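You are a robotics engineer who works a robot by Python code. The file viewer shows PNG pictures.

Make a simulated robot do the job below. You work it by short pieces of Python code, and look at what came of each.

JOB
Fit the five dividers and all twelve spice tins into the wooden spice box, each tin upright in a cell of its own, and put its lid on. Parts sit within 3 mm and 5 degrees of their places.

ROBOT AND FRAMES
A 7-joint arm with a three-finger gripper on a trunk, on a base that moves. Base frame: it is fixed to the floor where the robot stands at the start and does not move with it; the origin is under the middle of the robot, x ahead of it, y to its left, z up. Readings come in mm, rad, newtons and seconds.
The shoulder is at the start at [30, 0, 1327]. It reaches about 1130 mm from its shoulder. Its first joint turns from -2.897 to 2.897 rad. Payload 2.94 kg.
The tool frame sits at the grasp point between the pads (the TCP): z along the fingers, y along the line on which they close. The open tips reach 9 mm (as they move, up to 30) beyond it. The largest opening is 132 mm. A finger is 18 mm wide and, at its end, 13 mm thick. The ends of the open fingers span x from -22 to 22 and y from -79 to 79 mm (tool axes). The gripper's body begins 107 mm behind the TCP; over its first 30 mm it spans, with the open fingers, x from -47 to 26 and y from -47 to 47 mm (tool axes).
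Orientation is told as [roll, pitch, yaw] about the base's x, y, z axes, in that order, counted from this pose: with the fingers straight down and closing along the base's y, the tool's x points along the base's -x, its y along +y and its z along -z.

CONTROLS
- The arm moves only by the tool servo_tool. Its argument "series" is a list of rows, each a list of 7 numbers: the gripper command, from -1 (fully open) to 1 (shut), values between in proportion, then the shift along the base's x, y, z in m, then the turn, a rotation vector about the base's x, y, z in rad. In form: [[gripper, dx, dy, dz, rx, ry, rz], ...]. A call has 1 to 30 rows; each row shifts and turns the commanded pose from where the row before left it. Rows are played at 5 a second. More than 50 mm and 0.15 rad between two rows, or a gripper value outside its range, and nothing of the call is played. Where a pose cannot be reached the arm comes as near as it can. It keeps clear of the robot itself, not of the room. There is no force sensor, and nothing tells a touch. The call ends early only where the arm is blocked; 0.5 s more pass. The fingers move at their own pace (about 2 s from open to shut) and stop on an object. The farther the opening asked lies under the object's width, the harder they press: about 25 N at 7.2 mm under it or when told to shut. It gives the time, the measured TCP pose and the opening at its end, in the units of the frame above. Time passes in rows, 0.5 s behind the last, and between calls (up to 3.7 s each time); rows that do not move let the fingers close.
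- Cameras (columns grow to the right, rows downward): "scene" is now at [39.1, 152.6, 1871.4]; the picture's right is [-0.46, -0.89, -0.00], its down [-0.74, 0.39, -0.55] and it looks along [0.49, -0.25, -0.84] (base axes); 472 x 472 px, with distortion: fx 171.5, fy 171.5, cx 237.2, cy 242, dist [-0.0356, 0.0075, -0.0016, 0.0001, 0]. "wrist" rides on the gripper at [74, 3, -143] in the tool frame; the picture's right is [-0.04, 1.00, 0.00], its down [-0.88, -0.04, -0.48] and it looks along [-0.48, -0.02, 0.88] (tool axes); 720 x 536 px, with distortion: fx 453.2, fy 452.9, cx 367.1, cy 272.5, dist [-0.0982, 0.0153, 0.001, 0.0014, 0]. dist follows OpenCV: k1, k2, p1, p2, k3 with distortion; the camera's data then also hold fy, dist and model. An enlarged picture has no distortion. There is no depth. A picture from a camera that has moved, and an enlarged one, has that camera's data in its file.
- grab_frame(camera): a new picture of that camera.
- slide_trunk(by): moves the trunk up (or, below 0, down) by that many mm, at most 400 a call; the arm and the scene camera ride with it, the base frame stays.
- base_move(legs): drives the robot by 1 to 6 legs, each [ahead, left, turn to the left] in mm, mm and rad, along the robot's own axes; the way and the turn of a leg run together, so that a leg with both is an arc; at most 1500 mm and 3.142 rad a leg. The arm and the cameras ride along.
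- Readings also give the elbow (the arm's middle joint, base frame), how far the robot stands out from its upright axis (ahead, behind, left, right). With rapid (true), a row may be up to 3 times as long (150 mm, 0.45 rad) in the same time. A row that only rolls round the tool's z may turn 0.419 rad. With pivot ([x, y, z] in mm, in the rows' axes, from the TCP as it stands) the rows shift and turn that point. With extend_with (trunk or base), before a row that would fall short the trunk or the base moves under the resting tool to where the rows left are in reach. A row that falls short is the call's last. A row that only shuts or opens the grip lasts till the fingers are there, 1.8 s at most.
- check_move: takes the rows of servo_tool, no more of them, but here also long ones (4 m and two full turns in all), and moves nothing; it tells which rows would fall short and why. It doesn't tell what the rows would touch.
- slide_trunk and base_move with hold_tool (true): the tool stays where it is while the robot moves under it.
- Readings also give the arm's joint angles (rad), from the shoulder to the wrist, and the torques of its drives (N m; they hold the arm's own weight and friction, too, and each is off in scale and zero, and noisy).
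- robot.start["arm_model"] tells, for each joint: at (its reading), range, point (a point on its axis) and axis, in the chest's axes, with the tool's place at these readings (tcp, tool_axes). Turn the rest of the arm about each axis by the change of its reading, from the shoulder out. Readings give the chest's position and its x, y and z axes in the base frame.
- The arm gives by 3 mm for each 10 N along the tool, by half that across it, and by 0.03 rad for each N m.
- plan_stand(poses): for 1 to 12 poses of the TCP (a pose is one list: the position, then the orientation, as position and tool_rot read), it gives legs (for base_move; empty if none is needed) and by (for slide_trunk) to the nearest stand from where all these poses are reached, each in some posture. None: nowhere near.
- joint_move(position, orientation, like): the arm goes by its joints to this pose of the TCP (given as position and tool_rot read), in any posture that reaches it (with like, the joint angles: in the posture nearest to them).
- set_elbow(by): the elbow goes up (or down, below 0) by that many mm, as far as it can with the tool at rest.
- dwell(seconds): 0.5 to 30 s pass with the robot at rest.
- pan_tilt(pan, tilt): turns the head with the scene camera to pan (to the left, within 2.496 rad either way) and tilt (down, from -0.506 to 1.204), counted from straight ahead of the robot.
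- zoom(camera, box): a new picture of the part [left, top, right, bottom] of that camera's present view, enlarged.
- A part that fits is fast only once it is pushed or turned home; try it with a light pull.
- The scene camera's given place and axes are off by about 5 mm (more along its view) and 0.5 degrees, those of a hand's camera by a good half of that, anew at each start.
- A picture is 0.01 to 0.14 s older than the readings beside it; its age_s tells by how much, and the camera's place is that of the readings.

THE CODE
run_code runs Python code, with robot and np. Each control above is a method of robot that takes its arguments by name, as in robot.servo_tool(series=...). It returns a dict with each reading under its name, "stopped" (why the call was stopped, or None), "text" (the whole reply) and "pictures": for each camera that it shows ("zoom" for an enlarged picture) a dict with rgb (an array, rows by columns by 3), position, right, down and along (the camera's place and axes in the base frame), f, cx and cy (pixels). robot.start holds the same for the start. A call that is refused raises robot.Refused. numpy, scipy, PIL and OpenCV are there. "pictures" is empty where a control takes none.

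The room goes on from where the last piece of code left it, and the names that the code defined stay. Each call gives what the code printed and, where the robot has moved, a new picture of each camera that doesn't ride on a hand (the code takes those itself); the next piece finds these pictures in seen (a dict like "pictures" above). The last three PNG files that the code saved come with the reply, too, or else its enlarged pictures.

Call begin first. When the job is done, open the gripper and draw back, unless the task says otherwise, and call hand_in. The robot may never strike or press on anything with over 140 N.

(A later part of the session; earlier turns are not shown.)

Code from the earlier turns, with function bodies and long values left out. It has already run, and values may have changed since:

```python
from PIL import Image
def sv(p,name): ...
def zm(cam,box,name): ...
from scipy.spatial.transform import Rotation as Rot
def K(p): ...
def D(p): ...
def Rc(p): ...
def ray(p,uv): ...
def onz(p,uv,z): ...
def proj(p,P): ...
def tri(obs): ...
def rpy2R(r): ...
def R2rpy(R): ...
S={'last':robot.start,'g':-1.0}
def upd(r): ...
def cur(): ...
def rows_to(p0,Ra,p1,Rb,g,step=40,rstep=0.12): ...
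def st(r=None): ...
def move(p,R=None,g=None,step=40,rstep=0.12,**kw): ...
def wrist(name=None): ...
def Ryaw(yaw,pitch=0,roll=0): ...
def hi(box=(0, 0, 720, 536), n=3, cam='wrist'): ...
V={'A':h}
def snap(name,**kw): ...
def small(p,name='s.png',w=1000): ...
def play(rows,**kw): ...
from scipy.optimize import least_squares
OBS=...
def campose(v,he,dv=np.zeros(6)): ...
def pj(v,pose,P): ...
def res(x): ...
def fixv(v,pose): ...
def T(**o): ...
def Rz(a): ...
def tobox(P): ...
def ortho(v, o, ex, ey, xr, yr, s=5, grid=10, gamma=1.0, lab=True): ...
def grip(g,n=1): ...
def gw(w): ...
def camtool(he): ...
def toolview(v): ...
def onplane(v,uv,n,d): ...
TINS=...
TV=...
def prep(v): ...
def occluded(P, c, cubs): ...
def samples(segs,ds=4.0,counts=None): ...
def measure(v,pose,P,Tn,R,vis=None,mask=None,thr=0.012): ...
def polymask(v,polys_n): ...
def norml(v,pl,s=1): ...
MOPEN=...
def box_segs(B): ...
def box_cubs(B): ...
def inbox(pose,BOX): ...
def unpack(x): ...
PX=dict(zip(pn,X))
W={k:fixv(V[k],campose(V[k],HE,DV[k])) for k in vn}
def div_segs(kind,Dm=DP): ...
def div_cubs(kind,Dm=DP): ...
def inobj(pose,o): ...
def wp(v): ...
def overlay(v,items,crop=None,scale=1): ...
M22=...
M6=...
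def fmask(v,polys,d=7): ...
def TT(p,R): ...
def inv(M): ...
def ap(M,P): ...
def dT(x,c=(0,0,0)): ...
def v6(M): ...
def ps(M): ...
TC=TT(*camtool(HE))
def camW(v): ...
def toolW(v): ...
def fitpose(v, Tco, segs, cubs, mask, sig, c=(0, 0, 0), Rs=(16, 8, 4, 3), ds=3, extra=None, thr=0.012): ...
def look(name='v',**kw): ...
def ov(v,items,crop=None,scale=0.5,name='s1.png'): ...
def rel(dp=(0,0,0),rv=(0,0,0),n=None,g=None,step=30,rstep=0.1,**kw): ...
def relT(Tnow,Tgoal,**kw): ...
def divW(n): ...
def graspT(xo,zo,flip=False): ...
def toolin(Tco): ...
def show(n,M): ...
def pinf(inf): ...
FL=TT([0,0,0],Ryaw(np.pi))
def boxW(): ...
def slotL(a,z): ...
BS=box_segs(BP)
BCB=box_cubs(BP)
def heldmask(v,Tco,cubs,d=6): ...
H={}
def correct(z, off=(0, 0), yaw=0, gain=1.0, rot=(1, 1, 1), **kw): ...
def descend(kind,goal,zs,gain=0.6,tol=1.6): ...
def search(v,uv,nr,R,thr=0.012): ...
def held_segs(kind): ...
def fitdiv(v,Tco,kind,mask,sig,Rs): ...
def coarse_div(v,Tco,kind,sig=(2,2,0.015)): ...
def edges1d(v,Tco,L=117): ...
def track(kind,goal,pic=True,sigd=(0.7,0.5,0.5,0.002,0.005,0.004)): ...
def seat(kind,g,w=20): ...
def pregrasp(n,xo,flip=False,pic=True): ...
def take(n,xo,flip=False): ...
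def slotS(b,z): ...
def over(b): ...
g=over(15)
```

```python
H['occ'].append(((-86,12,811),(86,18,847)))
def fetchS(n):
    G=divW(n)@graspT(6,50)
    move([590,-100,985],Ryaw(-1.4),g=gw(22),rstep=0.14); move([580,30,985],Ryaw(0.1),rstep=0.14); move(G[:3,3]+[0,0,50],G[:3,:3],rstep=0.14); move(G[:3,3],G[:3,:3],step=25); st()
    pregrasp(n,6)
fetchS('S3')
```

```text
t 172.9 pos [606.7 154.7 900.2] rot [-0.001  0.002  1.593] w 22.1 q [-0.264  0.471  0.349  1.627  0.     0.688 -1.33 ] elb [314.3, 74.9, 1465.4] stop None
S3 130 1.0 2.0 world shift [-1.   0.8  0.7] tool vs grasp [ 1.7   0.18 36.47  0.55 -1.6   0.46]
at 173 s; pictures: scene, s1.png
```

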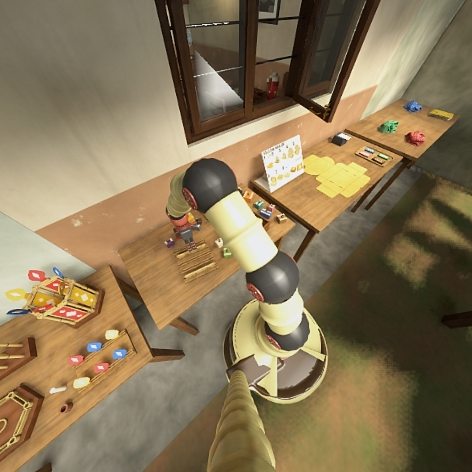

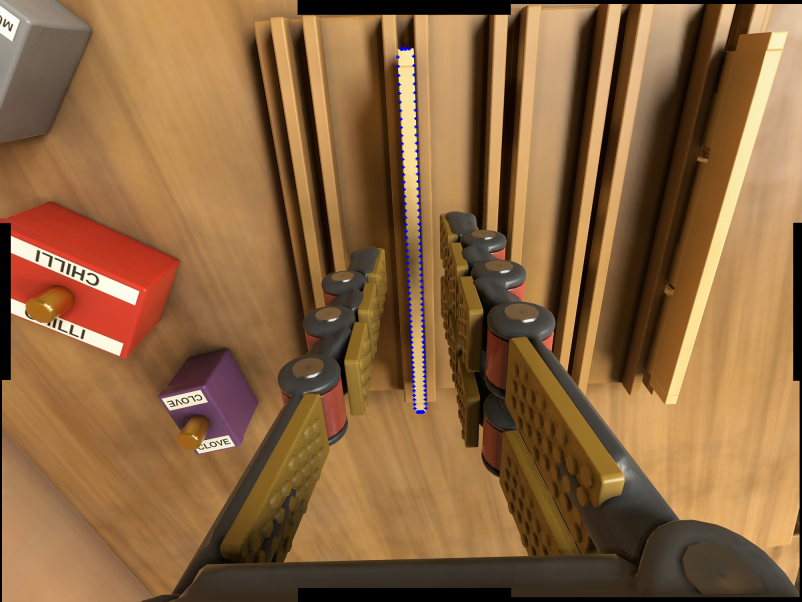

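```python
take('S3',6)
move([580,100,985],Ryaw(0.4),step=30); move([575,50,985],Ryaw(-0.8),step=30)
g=over(53)
```

```text
S3 130 0.98 2.0 world shift [-1.1  0.4  0.8] tool vs grasp [-0.88  0.1   7.29  0.04 -1.08  0.51]
S3 130 0.98 2.0 world shift [-0.9  1.5 -0. ] tool vs grasp [ 0.33  0.28  0.13  0.14 -1.09  0.54]
t 177.4 pos [605.5 156.  863.3] rot [0.001 0.002 1.593] w 6.1 q [-0.265  0.52   0.375  1.609 -0.002  0.632 -1.325] elb [329.0, 80.6, 1442.1] stop None
{'n': 98, 'nvis': 130, 'med': 0.57, 'inl': 0.82, 'x': array([-0.2334, -0.4045, -0.22  , -0.    ,  0.0004,  0.0011])}
in tool [-6.76  0.15 13.15] [-0.0001 -0.0015 -0.0006]
t 180.1 pos [605.9 155.8 952.4] rot [0.001 0.002 1.593] w 6.1 q [-0.265  0.407  0.318  1.628 -0.002  0.785 -1.326] elb [288.8, 68.4, 1488.6] stop None
t 190.4 pos [ 587.7 -133.6  938.6] rot [-0.009  0.003 -2.78 ] w 6.1 q [0.244 0.361 0.387 1.663 0.014 0.724 2.527] elb [282.2, -61.8, 1492.1] stop None
fit 86 0.99 872 0.79 inhand [-6.8 -0.1 13.1 -0.1 -1.3 -0.9] ERR [-2.52  0.16 79.15  5.94 -0.76 -4.06] rd [587.6, -134.7, 939.6]
fit 89 1.0 816 0.72 inhand [-6.9 -0.1 13.1 -0.1 -1.  -0.9] ERR [-1.41 -1.5  52.25 -0.31 -7.2   6.91] rd [589.9, -135.5, 913.8]
fit 88 1.0 807 0.71 inhand [-6.8 -0.1 13.  -0.1 -0.7 -0.8] ERR [-0.41 -0.5  50.57 -5.78  2.07 -1.14] rd [589.5, -135.0, 910.6]
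at 193 s; pictures: scene, s1.png
```

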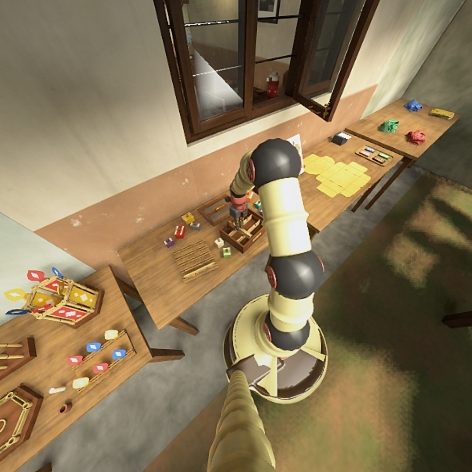

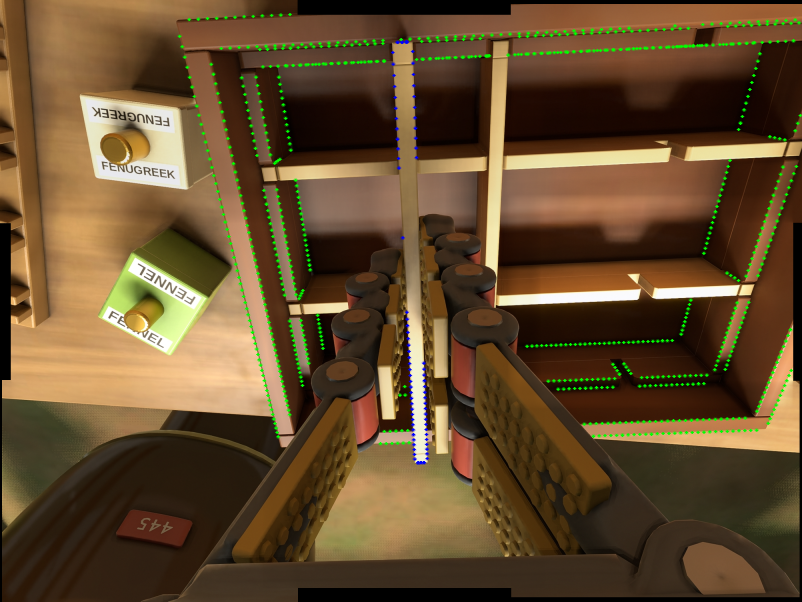

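```python
def seat(kind,g,w=20):
    correct(0,gain=0.5,step=3); track(kind,g); print(S['last']['joint torques'])
    rel((0,0,-2)); track(kind,g); print(S['last']['joint torques'])
    if abs(H['E'][2,3])<1.6:
        rel((0,0,1.5)); grip(gw(w)); rel((0,0,100),step=25); st(); return True
    print('NOT HOME'); return False
if descend('S',g,[50,40,30,21,13,4]): seat('S',g,w=16)
```

```text
fit 87 1.0 806 0.71 inhand [-6.8 -0.1 13.  -0.1 -0.4 -0.8] ERR [ 0.03  0.7  50.51 -6.43  2.09 -1.15] rd [590.2, -134.7, 911.8]
   tq [-0.53, -38.23, -17.21, -8.49, -0.29, 0.21, -0.08]
fit 88 0.99 751 0.73 inhand [-6.8 -0.1 13.  -0.1 -0.1 -0.8] ERR [-0.25  0.62 39.55  6.97  1.89 -0.95] rd [590.4, -133.4, 899.8]
   tq [0.06, -38.33, -17.51, -8.09, -0.19, 0.18, -0.25]
fit 92 1.0 727 0.75 inhand [-6.8 -0.1 13.  -0.   0.2 -1. ] ERR [ 0.35 -0.86 30.41  1.34 -2.54 -0.37] rd [591.6, -134.5, 891.0]
   tq [-0.53, -38.33, -17.75, -7.77, -0.36, 0.21, -0.14]
fit 94 1.0 697 0.74 inhand [-7.2 -0.1 13.2 -0.   0.9 -0.9] ERR [ 0.51 -0.29 20.44  1.93 -2.84 -0.12] rd [591.4, -134.7, 881.2]
   tq [-0.54, -38.43, -17.57, -7.81, -0.18, 0.14, -0.14]
fit 97 1.0 623 0.85 inhand [-7.2 -0.1 13.1 -0.   1.2 -1.2] ERR [ 0.05  0.13 13.37 -3.48  1.9  -0.62] rd [589.9, -133.1, 873.4]
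   tq [-1.16, -39.5, -17.1, -6.67, -0.18, 0.06, -0.2]
fit 98 1.0 646 0.81 inhand [-6.8 -0.1 12.8 -0.   1.2 -0.9] ERR [-0.26  0.17  4.3   1.   -2.39 -0.2 ] rd [590.6, -134.3, 863.7]
   tq [-1.27, -38.37, -16.72, -6.92, 0.03, 0.68, -0.13]
fit 99 1.0 634 0.83 inhand [-6.8 -0.1 12.8  0.   1.6 -0.8] ERR [-0.06  0.11  1.37  3.07 -2.63 -0.46] rd [590.0, -135.0, 861.9]
[-0.89, -38.28, -17.21, -7.75, -0.19, 0.26, -0.16]
fit 99 1.0 636 0.85 inhand [-6.8 -0.1 12.7  0.   1.9 -1. ] ERR [-0.03  0.11  1.36  3.09 -2.84 -0.42] rd [590.0, -134.9, 861.9]
[-0.29, -33.61, -14.81, -6.16, -0.11, -0.25, -0.05]
t 206.7 pos [ 590.6 -133.4  958.5] rot [ 0.     0.003 -2.782] w 16.2 q [0.236 0.33  0.375 1.653 0.003 0.777 2.541] elb [275.2, -59.1, 1492.6] stop None
at 207 s; pictures: scene, s1.png
```

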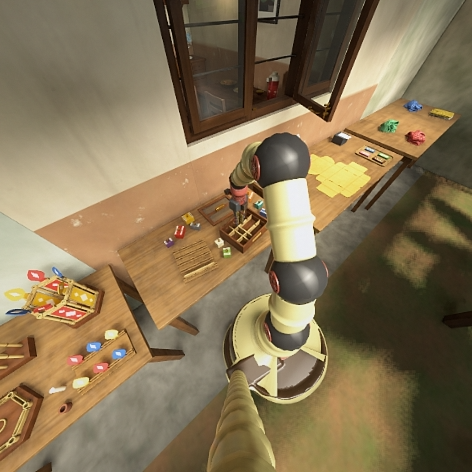

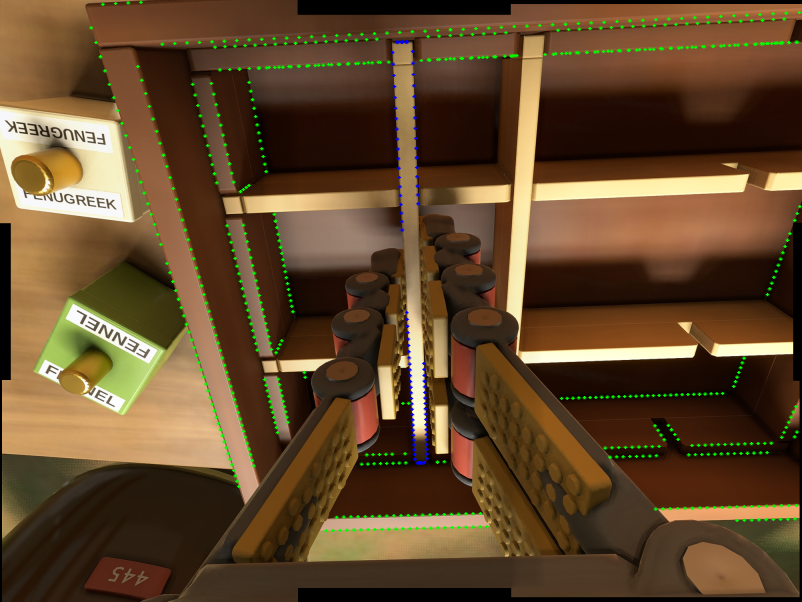

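```python
H['occ'].append(((-86,50,811),(86,56,847)))
fetchS('S1')
```

```text
t 216.2 pos [469.6 156.7 897. ] rot [ 0.    -0.001  1.597] w 22.0 q [-0.339  0.166  0.541  1.897  0.003  0.531 -1.262] elb [231.3, 72.9, 1504.0] stop None
S1 130 1.0 2.0 world shift [-0.1  1.8  0.3] tool vs grasp [-1.45 -0.95 34.88  2.63  0.38  5.34]
at 217 s; pictures: scene, s1.png
```

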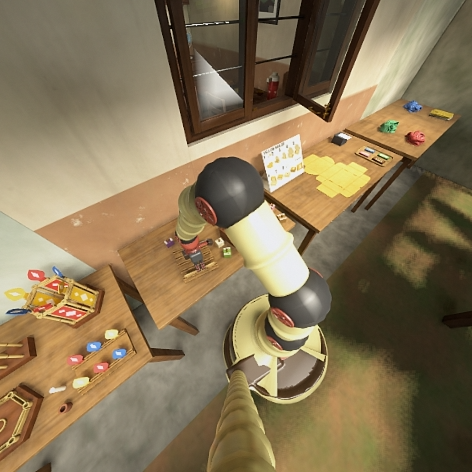

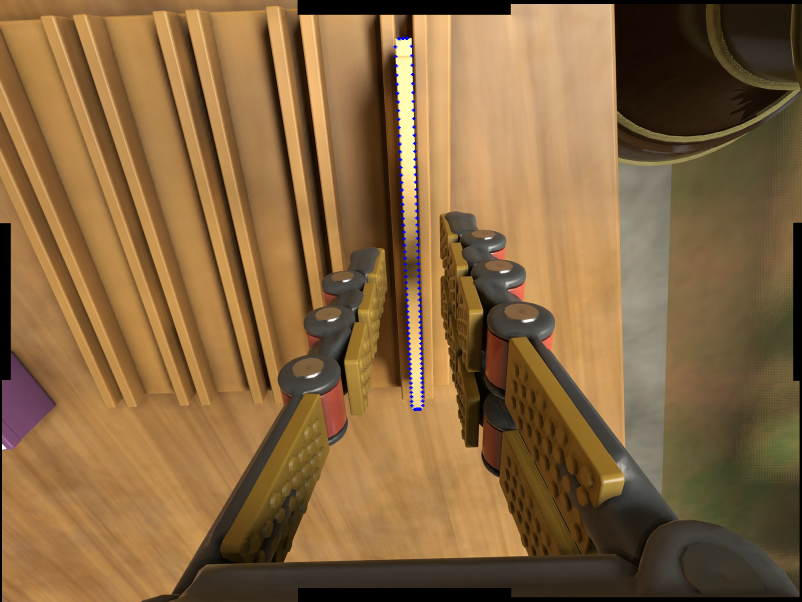

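```python
take('S1',6)
move([540,100,985],Ryaw(0.4),step=30); move([575,50,985],Ryaw(-0.8),step=30)
g=over(-65)
```

```text
S1 130 0.97 2.0 world shift [0.8 0.9 0.1] tool vs grasp [ 1.62 -0.01  7.81 -1.33 -0.43 -2.9 ]
S1 130 0.96 2.0 world shift [ 1.   0.9 -1. ] tool vs grasp [ 0.34  0.47 -0.53 -1.91  0.46 -2.96]
t 220.7 pos [470.7 155.1 863. ] rot [0.005 0.002 1.588] w 6.1 q [-0.337  0.223  0.576  1.873  0.002  0.469 -1.253] elb [256.5, 80.5, 1479.4] stop None
{'n': 100, 'nvis': 130, 'med': 0.57, 'inl': 0.9, 'x': array([ 0.1301, -0.2413, -0.0005, -0.    ,  0.0003, -0.0015])}
in tool [-5.9  -0.01 12.67] [ 0.0019  0.0004 -0.0015]
t 224.5 pos [472.7 153.8 955.3] rot [0.005 0.002 1.588] w 6.1 q [-0.332  0.093  0.485  1.902  0.002  0.661 -1.258] elb [198.6, 55.7, 1525.9] stop None
t 236.8 pos [ 628.3 -245.   941.1] rot [ 0.004  0.007 -2.782] w 6.1 q [0.391 0.473 0.389 1.419 0.003 0.848 2.389] elb [306.3, -114.1, 1450.0] stop None
fit 87 1.0 843 0.78 inhand [-6.1 -0.1 12.7  1.9  0.7 -0.9] ERR [-1.93  0.98 80.58 -5.07 -2.84 -0.45] rd [629.0, -245.5, 938.4]
fit 89 1.0 767 0.81 inhand [-6.  -0.1 12.6  1.9  0.9 -0.7] ERR [-0.54  0.01 52.48  0.26 -1.31 -2.35] rd [631.0, -244.9, 911.2]
fit 90 1.0 765 0.82 inhand [-5.9 -0.1 12.5  1.9  1.2 -0.6] ERR [ 0.19  0.22 51.63  0.25 -1.63 -2.35] rd [631.8, -243.9, 911.2]
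at 240 s; pictures: scene, s1.png
```

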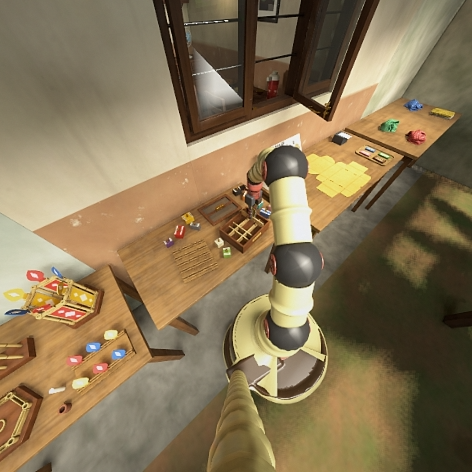

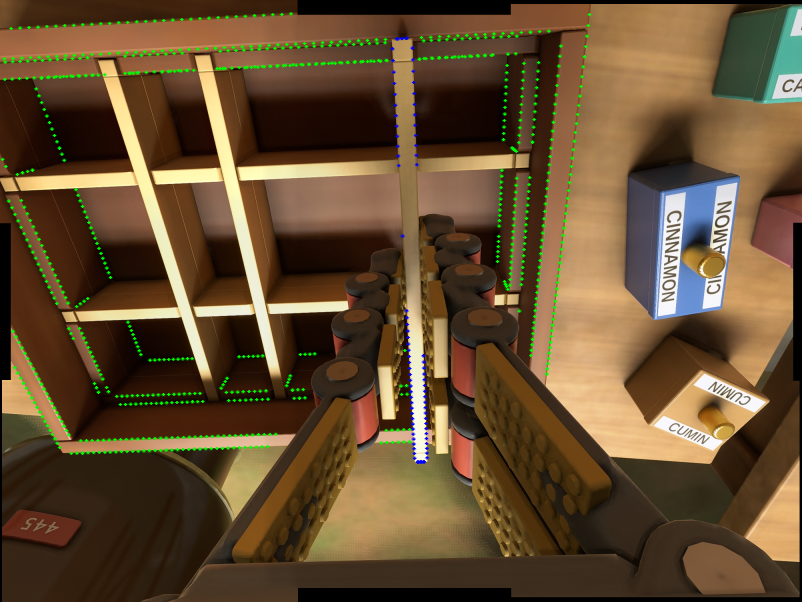

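```python
if descend('S',g,[40,30,21,13,4]) and seat('S',g,w=16):
    grip(-1); move([600,-180,990],Ryaw(-2.78)); v=look('grid'); Image.fromarray(v['rgb']).save('grid.jpg',quality=92)
```

```text
fit 92 1.0 727 0.85 inhand [-5.9 -0.1 12.5  1.9  1.5 -0.7] ERR [ 0.33 -0.38 40.66  1.42 -1.68  6.47] rd [631.5, -245.5, 900.7]
   tq [-0.69, -44.02, -18.36, -8.18, -0.39, 0.13, -0.19]
fit 92 1.0 679 0.81 inhand [-5.9 -0.1 12.6  1.9  2.  -0.7] ERR [ 0.1  -1.02 29.67 -3.    5.63  5.97] rd [632.6, -246.8, 889.1]
   tq [-0.98, -43.51, -18.23, -8.51, -0.28, 0.23, -0.14]
fit 96 0.99 651 0.83 inhand [-6.3 -0.1 12.7  1.9  2.6 -0.6] ERR [-0.21  0.05 19.85 -1.86  5.31 -2.67] rd [631.7, -244.8, 879.5]
   tq [-0.73, -44.31, -18.73, -9.33, -0.27, 0.11, -0.03]
fit 97 1.0 621 0.77 inhand [-6.3 -0.1 12.7  1.9  3.  -0.8] ERR [ 0.35  0.37 12.64  1.06 -3.48 -2.12] rd [632.2, -245.2, 871.4]
   tq [-0.85, -44.31, -18.94, -8.42, -0.44, 0.08, -0.07]
fit 99 0.98 588 0.84 inhand [-6.1 -0.1 12.5  2.   3.2 -1.1] ERR [-0.14  0.13  4.64  0.65 -5.95 -1.48] rd [630.1, -245.9, 865.5]
   tq [-0.32, -44.52, -19.57, -8.36, -0.19, 0.1, -0.08]
fit 100 1.0 600 0.84 inhand [-6.3 -0.1 12.6  2.   3.7 -1.2] ERR [ 0.45 -0.13  1.27 -3.66 -3.91 -0.32] rd [632.5, -244.8, 860.9]
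[-1.02, -42.8, -17.91, -8.11, -0.38, 0.26, -0.11]
fit 100 1.0 599 0.85 inhand [-6.3 -0.1 12.6  2.   4.1 -1.1] ERR [ 0.46 -0.18  1.26 -2.99 -4.24 -0.18] rd [632.6, -244.9, 860.8]
[-1.26, -39.07, -16.97, -8.0, -0.4, -0.53, -0.11]
t 251.7 pos [ 631.9 -245.5  958. ] rot [ 0.    -0.001 -2.781] w 16.0 q [0.389 0.468 0.375 1.398 0.    0.897 2.391] elb [300.0, -110.2, 1454.5] stop None
at 256 s; pictures: scene, s1.png
```

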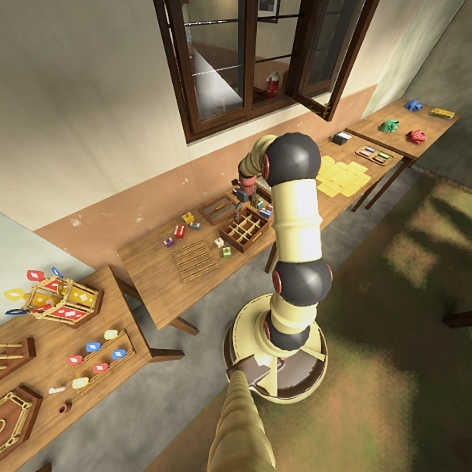

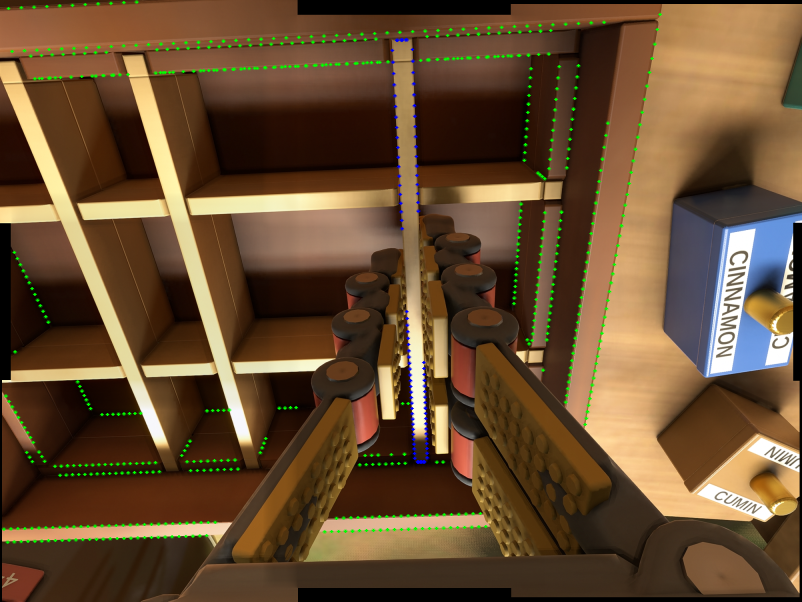

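View /workdir/runs/start0/grid.jpg

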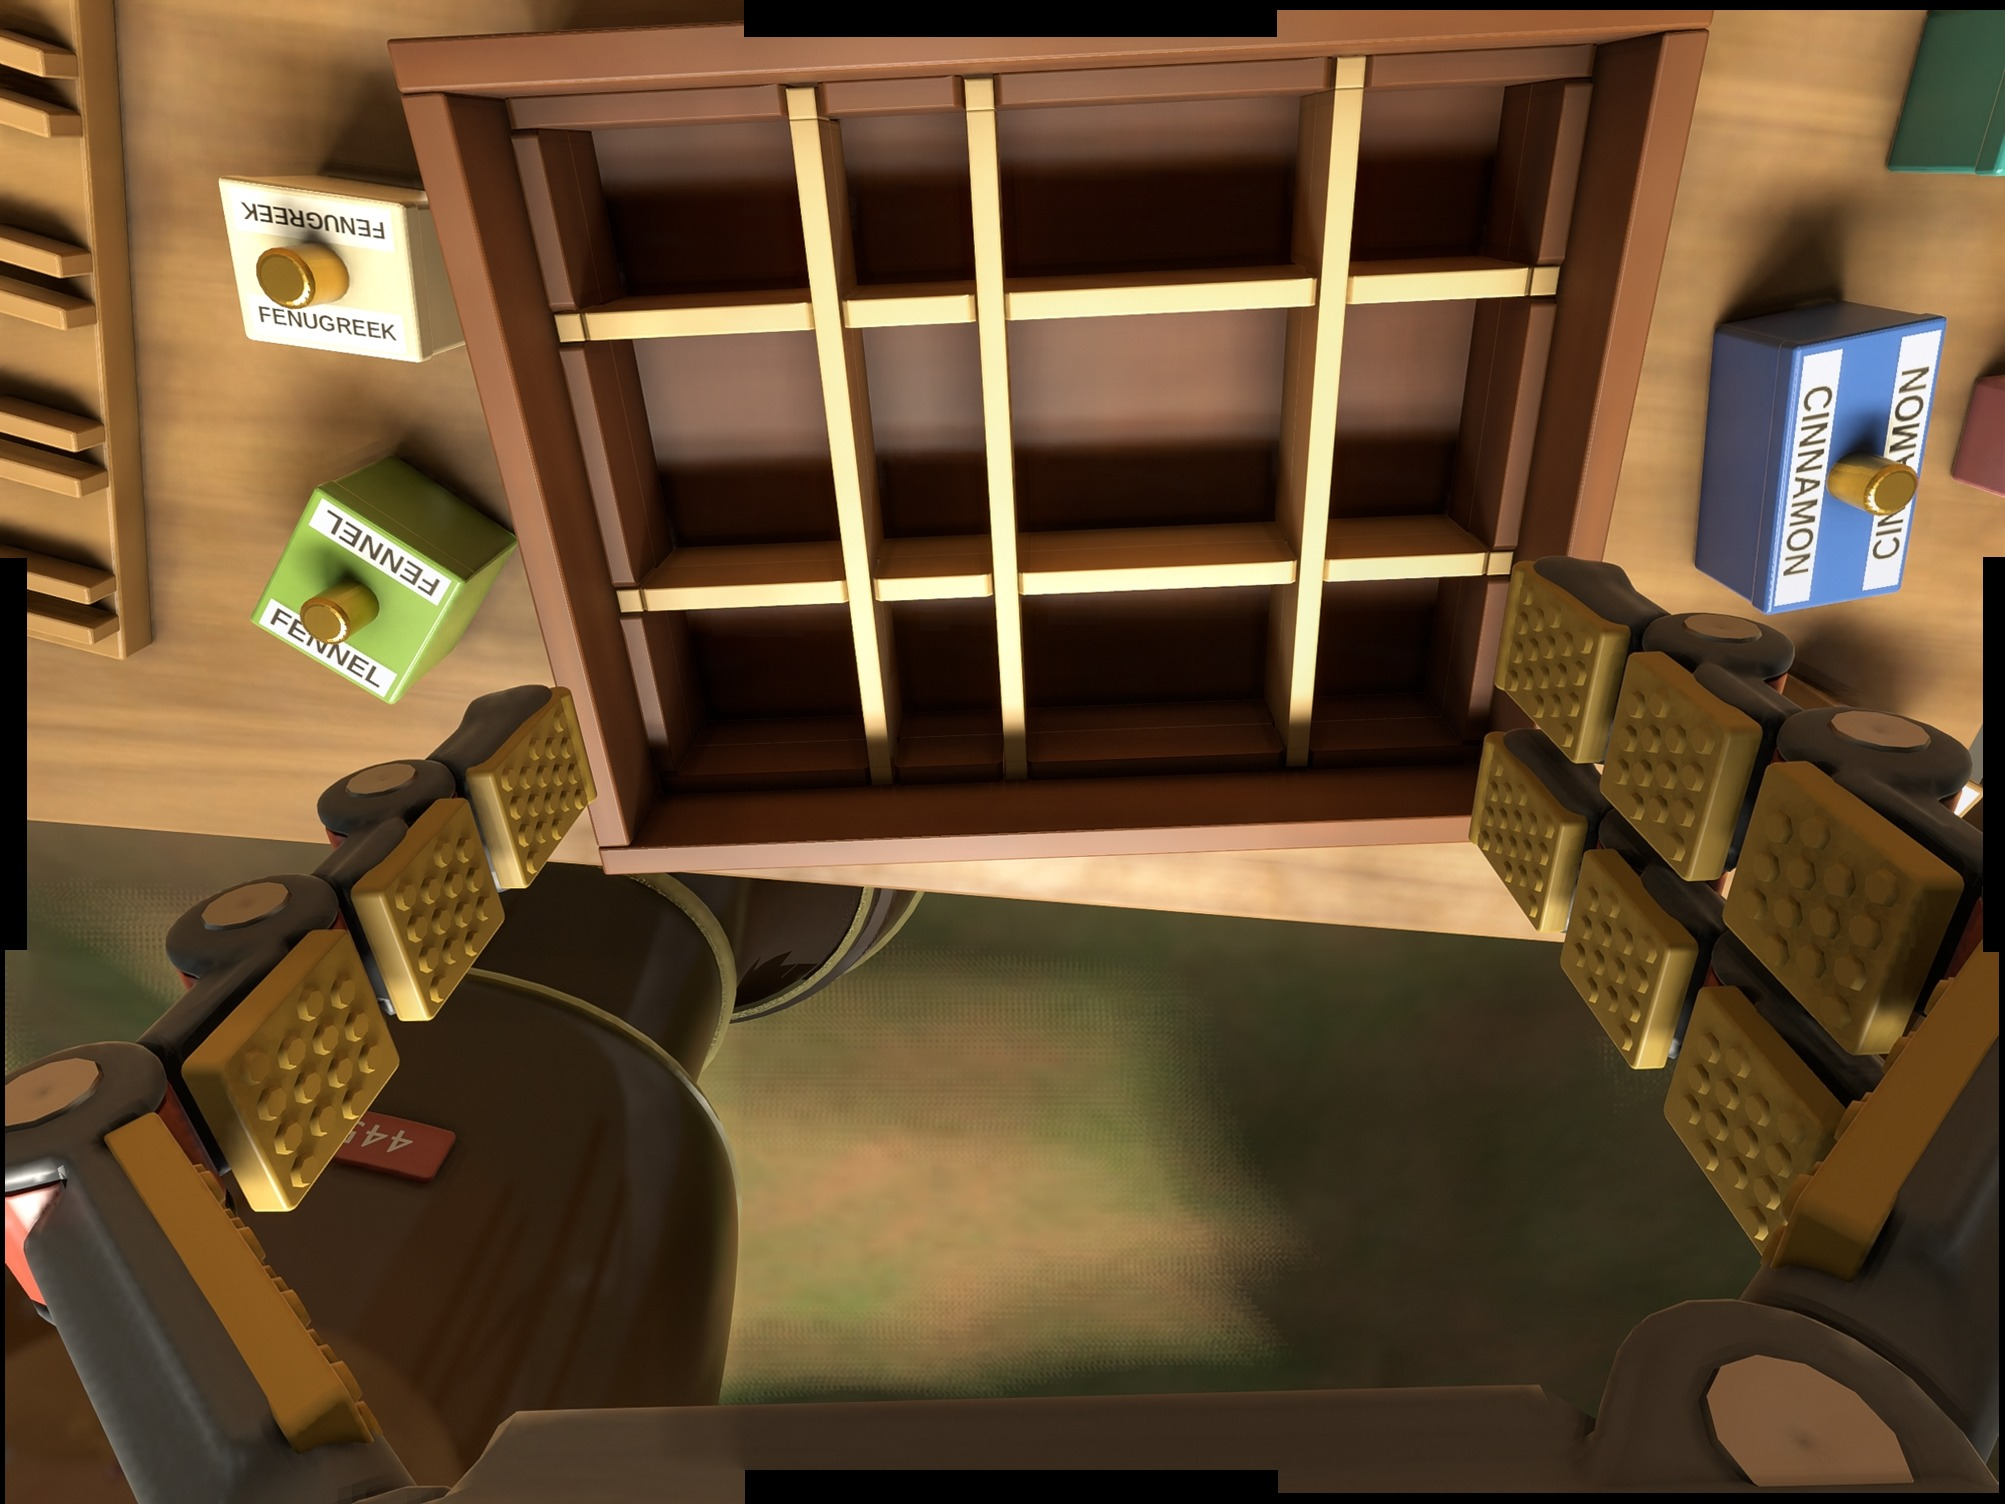

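```python
z_=zm('wrist',[270,185,390,285],'s1.png'); Image.fromarray((255*(z_['rgb']/255.)**0.55).astype(np.uint8)).save('s1.png')
z_=zm('wrist',[440,175,560,275],'s2.png'); Image.fromarray((255*(z_['rgb']/255.)**0.55).astype(np.uint8)).save('s2.png')
COL={41:-90,71:-25,29:34,53:84}; ROW={47:-56,59:6,35:62}
# local y = along the label text (size w, goes along the box's by), local x = size d
TIN=dict(cumin=(53,47,(131,122),(393,155)),cinnamon=(71,35,(588,144),(762,452)),nutmeg=(29,35,(1142,222),(1205,357)),cardamom=(53,35,(1595,215),(1843,118)),
 curry=(71,59,(20,760),(280,520)),pepper=(41,59,(586,668),(621,872)),fennel=(41,47,(1196,602),(1388,672)),fenugreek=(41,35,(1633,684),(1838,646)),
 mustard=(29,59,(91,1203),(186,1092)),turmeric=(53,59,(579,1145),(633,1410)),chilli=(71,47,(1237,1035),(1058,1340)),clove=(29,47,(1618,1203),(1652,1343)))
TP={}
for n,(w,d,a,b) in TIN.items():
    ty=np.array([b[1]-a[1],b[0]-a[0]],float); yaw=np.arctan2(ty[1],ty[0])-np.pi/2; yaw=(yaw+np.pi/2)%np.pi-np.pi/2
    TP[n]=np.array([PX[n][0],PX[n][1],839.0,yaw]); print(n,w,d,TP[n],'cell',ROW[d],COL[w],'r',np.hypot(*TP[n][:2]).round())
```

```text
cumin 53 47 [ 577.5004 -452.8277  839.       -0.1253] cell -56 84 r 734.0
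cinnamon 71 35 [ 663.6392 -382.3586  839.       -1.0566] cell 62 -25 r 766.0
nutmeg 29 35 [ 691.9076 -449.9315  839.       -1.1342] cell 62 34 r 825.0
cardamom 53 35 [ 758.6462 -388.1299  839.        0.3728] cell 62 84 r 852.0
curry 71 59 [ 866.0037 -360.0653  839.        0.7454] cell 6 -25 r 938.0
pepper 41 59 [ 949.2727 -313.6852  839.       -1.4009] cell 6 -90 r 1000.0
fennel 41 47 [506.8961 -17.3096 839.      -0.3496] cell -56 -90 r 507.0
fenugreek 41 35 [589.7329  -6.1668 839.       0.1833] cell 62 -90 r 590.0
mustard 29 59 [777.0119  78.3826 839.       0.8629] cell 6 34 r 781.0
turmeric 53 59 [862.7353  98.8037 839.      -1.3698] cell 6 84 r 868.0
chilli 71 47 [778.3922 180.4225 839.       1.0401] cell -56 -25 r 799.0
clove 29 47 [730.41   263.7864 839.      -1.3326] cell -56 34 r 777.0
at 256 s; pictures: s1.png, s2.png
```

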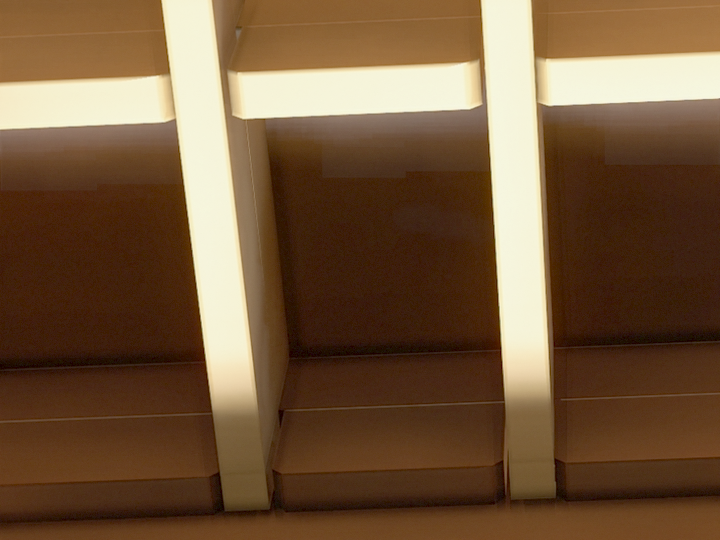

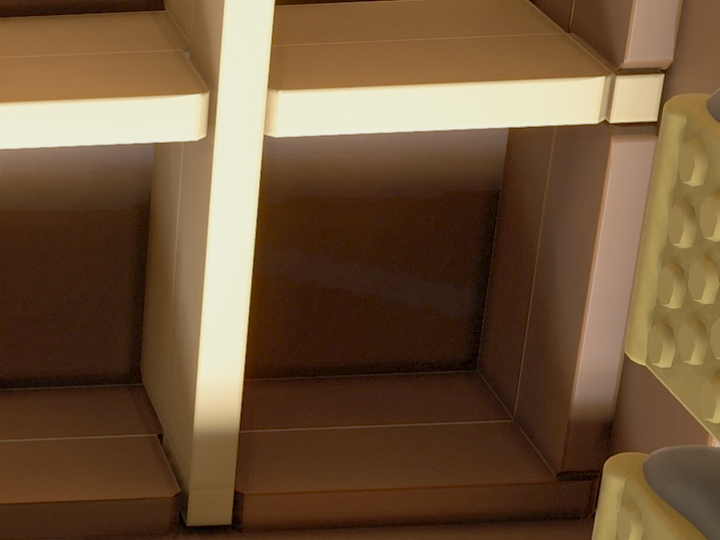

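```python
TQ=dict(e=0.0,b=0.4,h=40.0,m1=2.0,m2=2.0)
LW={n:min(10.5,(TIN[n][1]-13)/2-2.5) for n in TIN}
def tin_segs(n,Q=None,lw=None):
    Q=Q or TQ; lw=lw or LW[n]; w,d=TIN[n][:2]; a=d/2+Q['e']; b=w/2+Q['e']; a2=d/2-Q['b']; b2=w/2-Q['b']; s=[]
    for e in (-1,1):
        s+=[((e*a,-b+3,-0.4),(e*a,b-3,-0.4)),((-a+3,e*b,-0.4),(a-3,e*b,-0.4))]
        s+=[((e*a2,-b2+3,-Q['h']),(e*a2,b2-3,-Q['h'])),((-a2+3,e*b2,-Q['h']),(a2-3,e*b2,-Q['h']))]
        for f in (-1,1): s.append(((e*(a2-.3),f*(b2-.3),-9),(e*(a2-.3),f*(b2-.3),-Q['h']+3)))
        x2=d/2-Q['m1']; x1=x2-lw; y=w/2-Q['m2']
        s+=[((e*x2,-y+1,0),(e*x2,y-1,0)),((e*x1,-y+1,0),(e*x1,y-1,0)),((e*(x1+1),y,0),(e*(x2-1),y,0)),((e*(x1+1),-y,0),(e*(x2-1),-y,0))]
    return s
def tin_cubs(n):
    w,d=TIN[n][:2]
    return [((-d/2+1,-w/2+1,-39),(d/2-1,w/2-1,-0.6)),((-7,-7,0.2),(7,7,15.5))]
def tinW(n): return TT(TP[n][:3],Rz(TP[n][3]))
M=Image.new('RGB',(4*400,3*400))
for i,n in enumerate(TINS):
    Tn_=tinW(n); M.paste(ortho(W[TV[n]],Tn_[:3,3],Tn_[:3,1],Tn_[:3,0],(-40,40),(-40,40),s=5,grid=5,lab=False),((i%4)*400,(i//4)*400))
M.save('o1.jpg',quality=93)
```

```text
at 256 s; pictures: none, as the robot has not moved
```

View /workdir/runs/start0/o1.jpg

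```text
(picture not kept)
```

```python
TQ=dict(e=0.0,b=0.4,h=40.0,m1=1.5,m2=2.5); LW={n:9.1 for n in TIN}
tq=list(TQ); tcnt={n:samples(tin_segs(n),ds=3)[2] for n in TINS}
x=np.r_[np.concatenate([TP[n][[0,1,3]] for n in TINS]),839.0,9.1,[TQ[k] for k in tq]]
def un(x): return {n:np.array([x[3*i],x[3*i+1],x[36],x[3*i+2]]) for i,n in enumerate(TINS)},x[37],dict(zip(tq,x[38:]))
for R in (5,3,2.5):
    O,lw,Q=un(x); MS=[]
    for n in TINS:
        P,Tn,_=samples(tin_segs(n,Q,lw),counts=tcnt[n])
        for k in OBS[n]:
            pose=inobj(wp(W[k]),O[n]); MS.append((n,k,measure(V[k],pose,P,Tn,R,~occluded(P,pose[0],tin_cubs(n)),polymask(V[k],MOPEN))))
    def res4(x):
        O,lw,Q=un(x); PP={n:samples(tin_segs(n,Q,lw),counts=tcnt[n])[0] for n in TINS}
        return np.concatenate([((pj(V[k],inobj(wp(W[k]),O[n]),PP[n][i])-q)*nr).sum(1) for n,k,(i,q,nr) in MS])
    s=least_squares(res4,x,loss='soft_l1',f_scale=0.7,x_scale='jac',max_nfev=15); x=s.x; print(R,len(s.fun),np.median(abs(s.fun)))
O,lw,Q=un(x); print(lw,Q)
for n in TINS: print(n,O[n],O[n]-TP[n])
```

```text
5 7040 0.6602735249107992
3 6860 0.4699705616985267
2.5 6675 0.4275438497775941
9.37920701691217 {'e': np.float64(0.24472564299903693), 'b': np.float64(0.02800099320923869), 'h': np.float64(38.83310012801038), 'm1': np.float64(1.3280770265326682), 'm2': np.float64(2.375986657439385)}
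cumin [ 577.9431 -452.0495  839.9897   -0.1318] [ 0.4427  0.7783  0.9897 -0.0065]
cinnamon [ 663.8402 -382.4775  839.9897   -1.0564] [ 0.201  -0.1189  0.9897  0.0002]
nutmeg [ 692.0043 -450.0862  839.9897   -1.1297] [ 0.0967 -0.1547  0.9897  0.0045]
cardamom [ 758.3706 -388.058   839.9897    0.3714] [-0.2756  0.0718  0.9897 -0.0015]
curry [ 865.8696 -359.9837  839.9897    0.7421] [-0.1341  0.0816  0.9897 -0.0033]
pepper [ 948.574  -313.8821  839.9897   -1.3991] [-0.6987 -0.197   0.9897  0.0017]
fennel [507.2351 -17.5915 839.9897  -0.3528] [ 0.339  -0.2819  0.9897 -0.0032]
fenugreek [589.9732  -6.1843 839.9897   0.186 ] [ 0.2404 -0.0176  0.9897  0.0027]
mustard [776.8199  78.1746 839.9897   0.8568] [-0.192  -0.208   0.9897 -0.0061]
turmeric [862.7342  98.6071 839.9897  -1.3627] [-0.0011 -0.1966  0.9897  0.007 ]
chilli [778.51   180.471  839.9897   1.0433] [0.1178 0.0485 0.9897 0.0032]
clove [729.986  263.5759 839.9897  -1.3252] [-0.4239 -0.2105  0.9897  0.0073]
at 256 s; pictures: none, as the robot has not moved
```

```python
TP=O; TQ={k:float(v) for k,v in Q.items()}; LW={n:float(lw) for n in TIN}
move([600,-180,1020],Ryaw(-1.3),rstep=0.14); move([600,-180,1020],Ryaw(0.36),rstep=0.14)
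r=upd(robot.base_move(legs=[[0,-200,0],[134,-77,0]],hold_tool=True)); print(r['text'])
v=look()
GS=[]
for a in (-28,40):
    for e in (-3,3):
        for y0,y1 in ((-108,-72),(-58,8),(22,46),(60,108)): GS.append(((a+e,y0,847),(a+e,y1,847)))
for b in (-65,15,53):
    for e in (-3,3):
        for x0,x1 in ((-80,-34),(-22,34),(46,80)): GS.append(((x0,b+e,847.3),(x1,b+e,847.3)))
H['occ']=[((a-3,-117,811),(a+3,117,846.9)) for a in (-28,40)]+[((-86,b-3,811),(86,b+3,847)) for b in (-65,15,53)]
BS2=[s_ for s_ in BS if s_[0][2]==s_[1][2] and s_[0][2]>840]+GS
Tcb,infb=fitpose(v,inv(camW(v))@boxW(),BS2,BCB+H['occ'],fmask(v,MOPEN),[8,8,3,0.005,0.005,0.02],c=(0,0,860),Rs=(40,20,10,5,3)); pinf(infb)
ov(v,[(Tcb,infb['P'],(0,255,0))],scale=0.5)
```

```text
t: 270.0
position: [594.8, -177.9, 1020.4]
tool_rot: [0.0, -0.001, 0.364]
width: 131.9
joint angles: [-0.215, -0.066, 0.489, 1.916, 0.002, 0.799, -0.148]
joint torques: [-0.02, -22.56, -15.59, -8.15, -0.11, 0.24, -0.1]
elbow: [276.6, -247.7, 1546.9]
trunk travel left (down, up): [-201.0, 339.0]
robot x, y, heading: [133.3, -275.2, -0.001]
stands out: [524.0, 302.0, 276.0, 270.0]
chest position: [135.9, -272.5, 1135.1]
chest axes: [[1.0, 0.0002, -0.003], [-0.0002, 1.0, -0.0017], [0.003, 0.0017, 1.0]]
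head pan, tilt: [-0.476, 0.99]
{'n': 1384, 'nvis': 1462, 'med': 0.49, 'inl': 0.85, 'x': array([-0.0789,  0.2488,  0.1856,  0.0009,  0.0037,  0.0013])}
at 271 s; pictures: scene, s1.png
```

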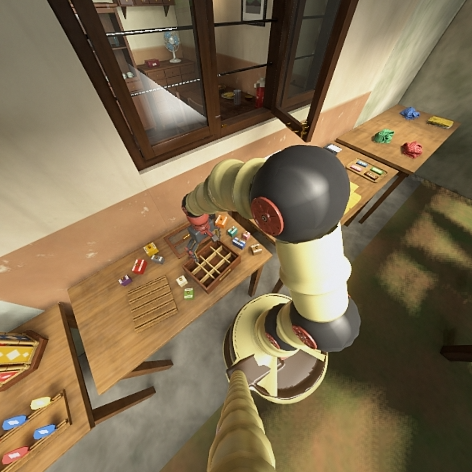

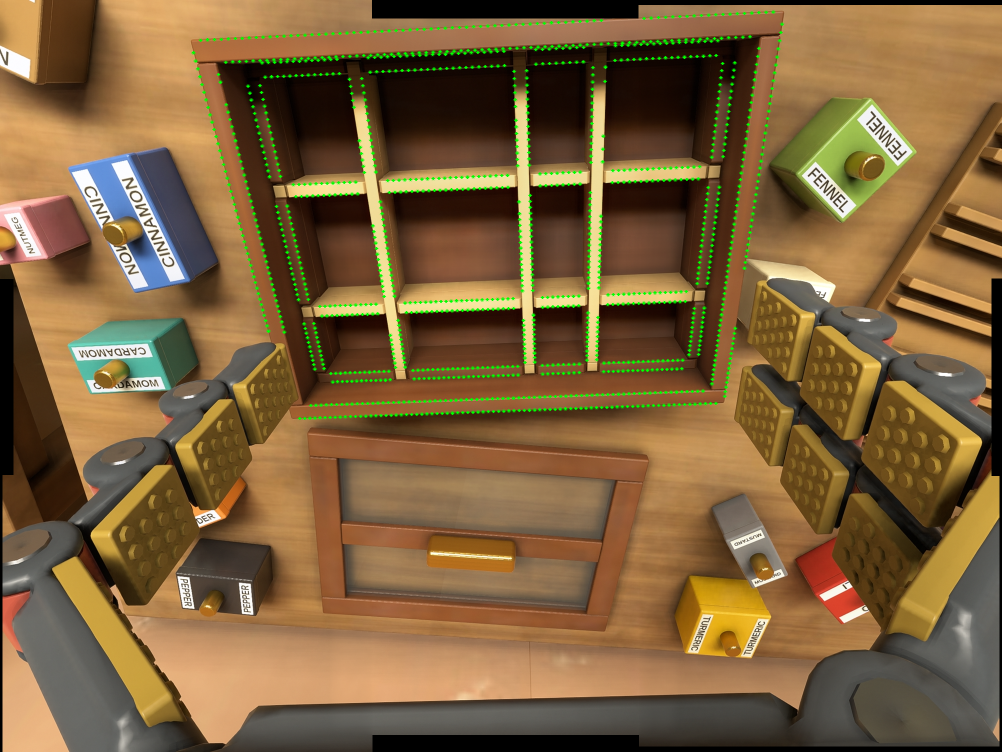

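```python
print([len(a) for a in M6],[len(a) for a in M22])
def MW(w): t=(w-6.3)/16.; return [a+(b-a)*t for a,b in zip(M6,M22)]
def gT(z,k=0): return TT([0,0,z],Ryaw(k*np.pi/2))
def fittin(v,T0,n,sig,Rs):
    return fitpose(v,T0,tin_segs(n),tin_cubs(n),fmask(v,MW(S['last']['width'])),sig,Rs=Rs,ds=1.5)
def seetin(n,k=0):
    v=look(); T0=inv(camW(v))@tinW(n); best=None
    for dx,dy in ((0,0),(1.5,0),(-1.5,0),(0,1.5),(0,-1.5)):
        Tco,inf=fittin(v,T0@dT(np.r_[dx,dy,0,0,0,0]),n,[2,2,1.5,0.003,0.003,0.01],(12,7,4,3))
        if best is None or inf['n']*inf['inl']>best[1]['n']*best[1]['inl']: best=(Tco,inf)
    Tco,inf=best
    e=v6(toolin(Tco)@inv(gT(0,k)))
    print(n,inf['n'],inf['inl'],'world shift',np.round(v6(inv(T0)@Tco)[:3],1),'tool in tin',np.round(e*[1,1,1,1e3,1e3,1e3],2))
    H.update(v=v,Tdw=camW(v)@Tco,Tco=Tco,e=e)
    ov(v,[(Tco,inf['P'],(0,0,255))],crop=(600,200,1450,1100),scale=0.7)
def goyaw(p,yaw,g=None):
    # travel at height, unwinding the yaw through the middle of its range
    p0,Ra=cur(); y0=R2rpy(Ra)[2]
    if abs(yaw-y0)>2.8: move((p0+p)/2,Ryaw((y0+yaw)/2),g=g,rstep=0.14)
    move(p,Ryaw(yaw),g=g,rstep=0.14)
def abovetin(n,k=0):
    G=tinW(n)@gT(66,k); goyaw(np.r_[G[:2,3],975],R2rpy(G[:3,:3])[2],g=gw(22)); move(G[:3,3],G[:3,:3],step=25); st(); seetin(n,k)
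abovetin('cumin')
```

```text
[20, 21, 9] [20, 21, 9]
t 274.0 pos [ 579.3 -450.8  905.7] rot [ 0.003  0.001 -0.13 ] w 22.0 q [ 0.407  0.08   0.618  1.885  0.009  0.555 -0.284] elb [339.0, -352.5, 1502.4] stop None
cumin 212 0.97 world shift [ 0.5 -0.2 -0. ] tool in tin [-0.48  0.55 65.86  4.02 -5.31  4.04]
at 274 s; pictures: scene, s1.png
```

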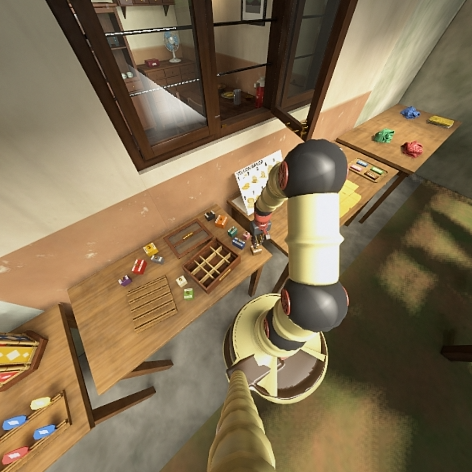

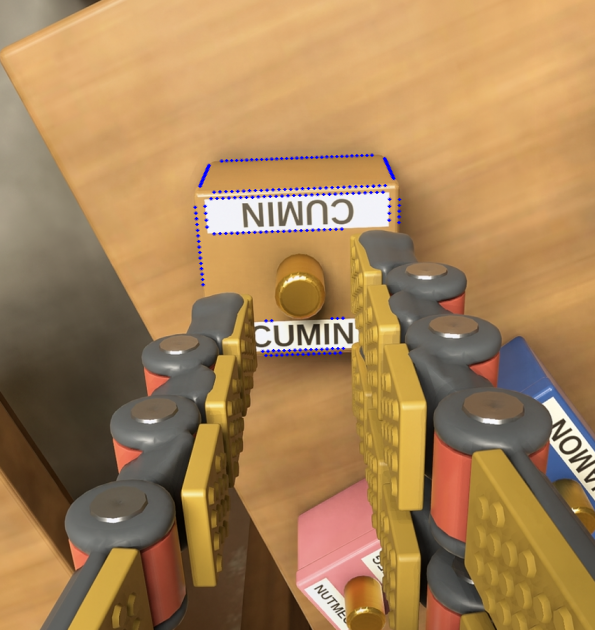

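```python
def to_tin(z,k=0,gain=1.0):
    Tw=toolW(H['v']); G=H['Tdw']@gT(z,k); d=G[:3,3]-Tw[:3,3]; d[:2]*=gain
    rel(d,gain*Rot.from_matrix(G[:3,:3]@Tw[:3,:3].T).as_rotvec(),step=12)
def down_tin(n,k=0):
    to_tin(37,k); seetin(n,k); to_tin(32.3,k,0.8); seetin(n,k)
    for it in range(3):
        e=H['e']
        if np.hypot(e[0],e[1])>1.1 or abs(e[2]-32.3)>1.1: to_tin(32.3,k,0.7); seetin(n,k)
def seeheld(n,T0,sig=(1,1,1,0.01,0.01,0.03)):
    v=look(); best=None
    for d in ((0,0,0),(0,0,0.04),(0,0,-0.04),(1,0,0),(-1,0,0)):
        Tco,inf=fittin(v,inv(TC)@T0@dT(np.r_[d[0],d[1],0,0,0,d[2]]),n,sig,(12,7,4,3))
        if best is None or inf['n']*inf['inl']>best[1]['n']*best[1]['inl']: best=(Tco,inf)
    Tco,inf=best; H['Tdt']=TC@Tco
    print('held',inf['n'],inf['inl'],np.round(v6(H['Tdt']@gT(0,H.get('k',0)))*[1,1,1,1e3,1e3,1e3],1),'w',S['last']['width'])
    ov(v,[(Tco,inf['P'],(0,0,255))],crop=(700,300,1400,1000),scale=0.9)
down_tin('cumin')
T0=TC@H['Tco']; T0[:2,3]=[0,-0.2]
grip(1); seeheld('cumin',T0)
```

```text
cumin 193 0.95 world shift [-0.3 -0.   0.2] tool in tin [ 0.34 -0.3  37.04 -5.61 -1.29 -5.69]
cumin 182 0.93 world shift [-0.8  0.2 -1.6] tool in tin [-0.41  0.05 32.42 -4.39 -0.15 -5.84]
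held 185 0.91 [  0.2   0.8  32.8  -5.1   1.6 -96.6] w 11.3
at 280 s; pictures: scene, s1.png
```

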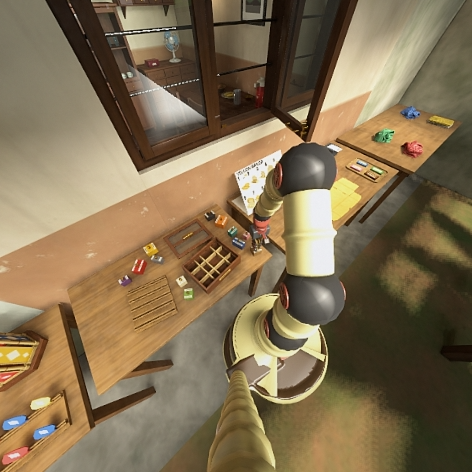

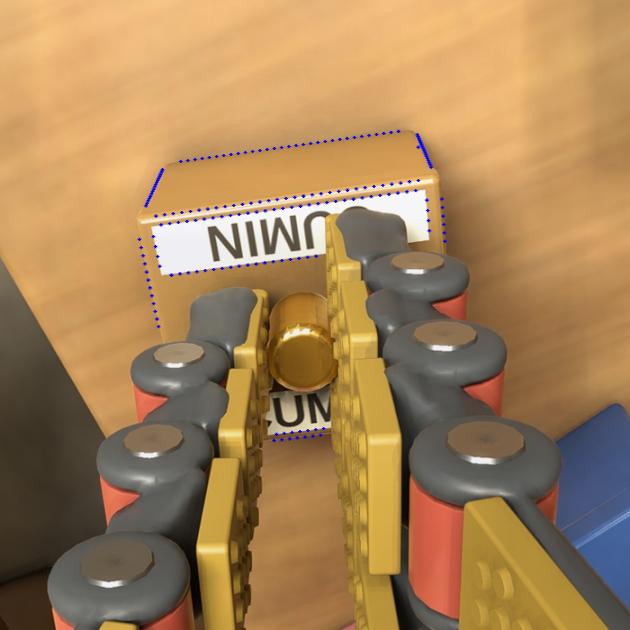

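```python
rel((0,0,15),n=2); rel((0,0,85),n=4); st(); seeheld('cumin',H['Tdt'],(1,1,1,0.02,0.02,0.03))
```

```text
t 281.5 pos [ 578.3 -452.4  971.6] rot [-0.003  0.005 -0.138] w 11.3 q [ 0.403 -0.002  0.545  1.897 -0.007  0.703 -0.26 ] elb [299.1, -337.4, 1528.7] stop None
held 181 0.88 [  0.2   0.8  32.9  -9.9   1.3 -99.4] w 11.3
at 282 s; pictures: scene, s1.png
```

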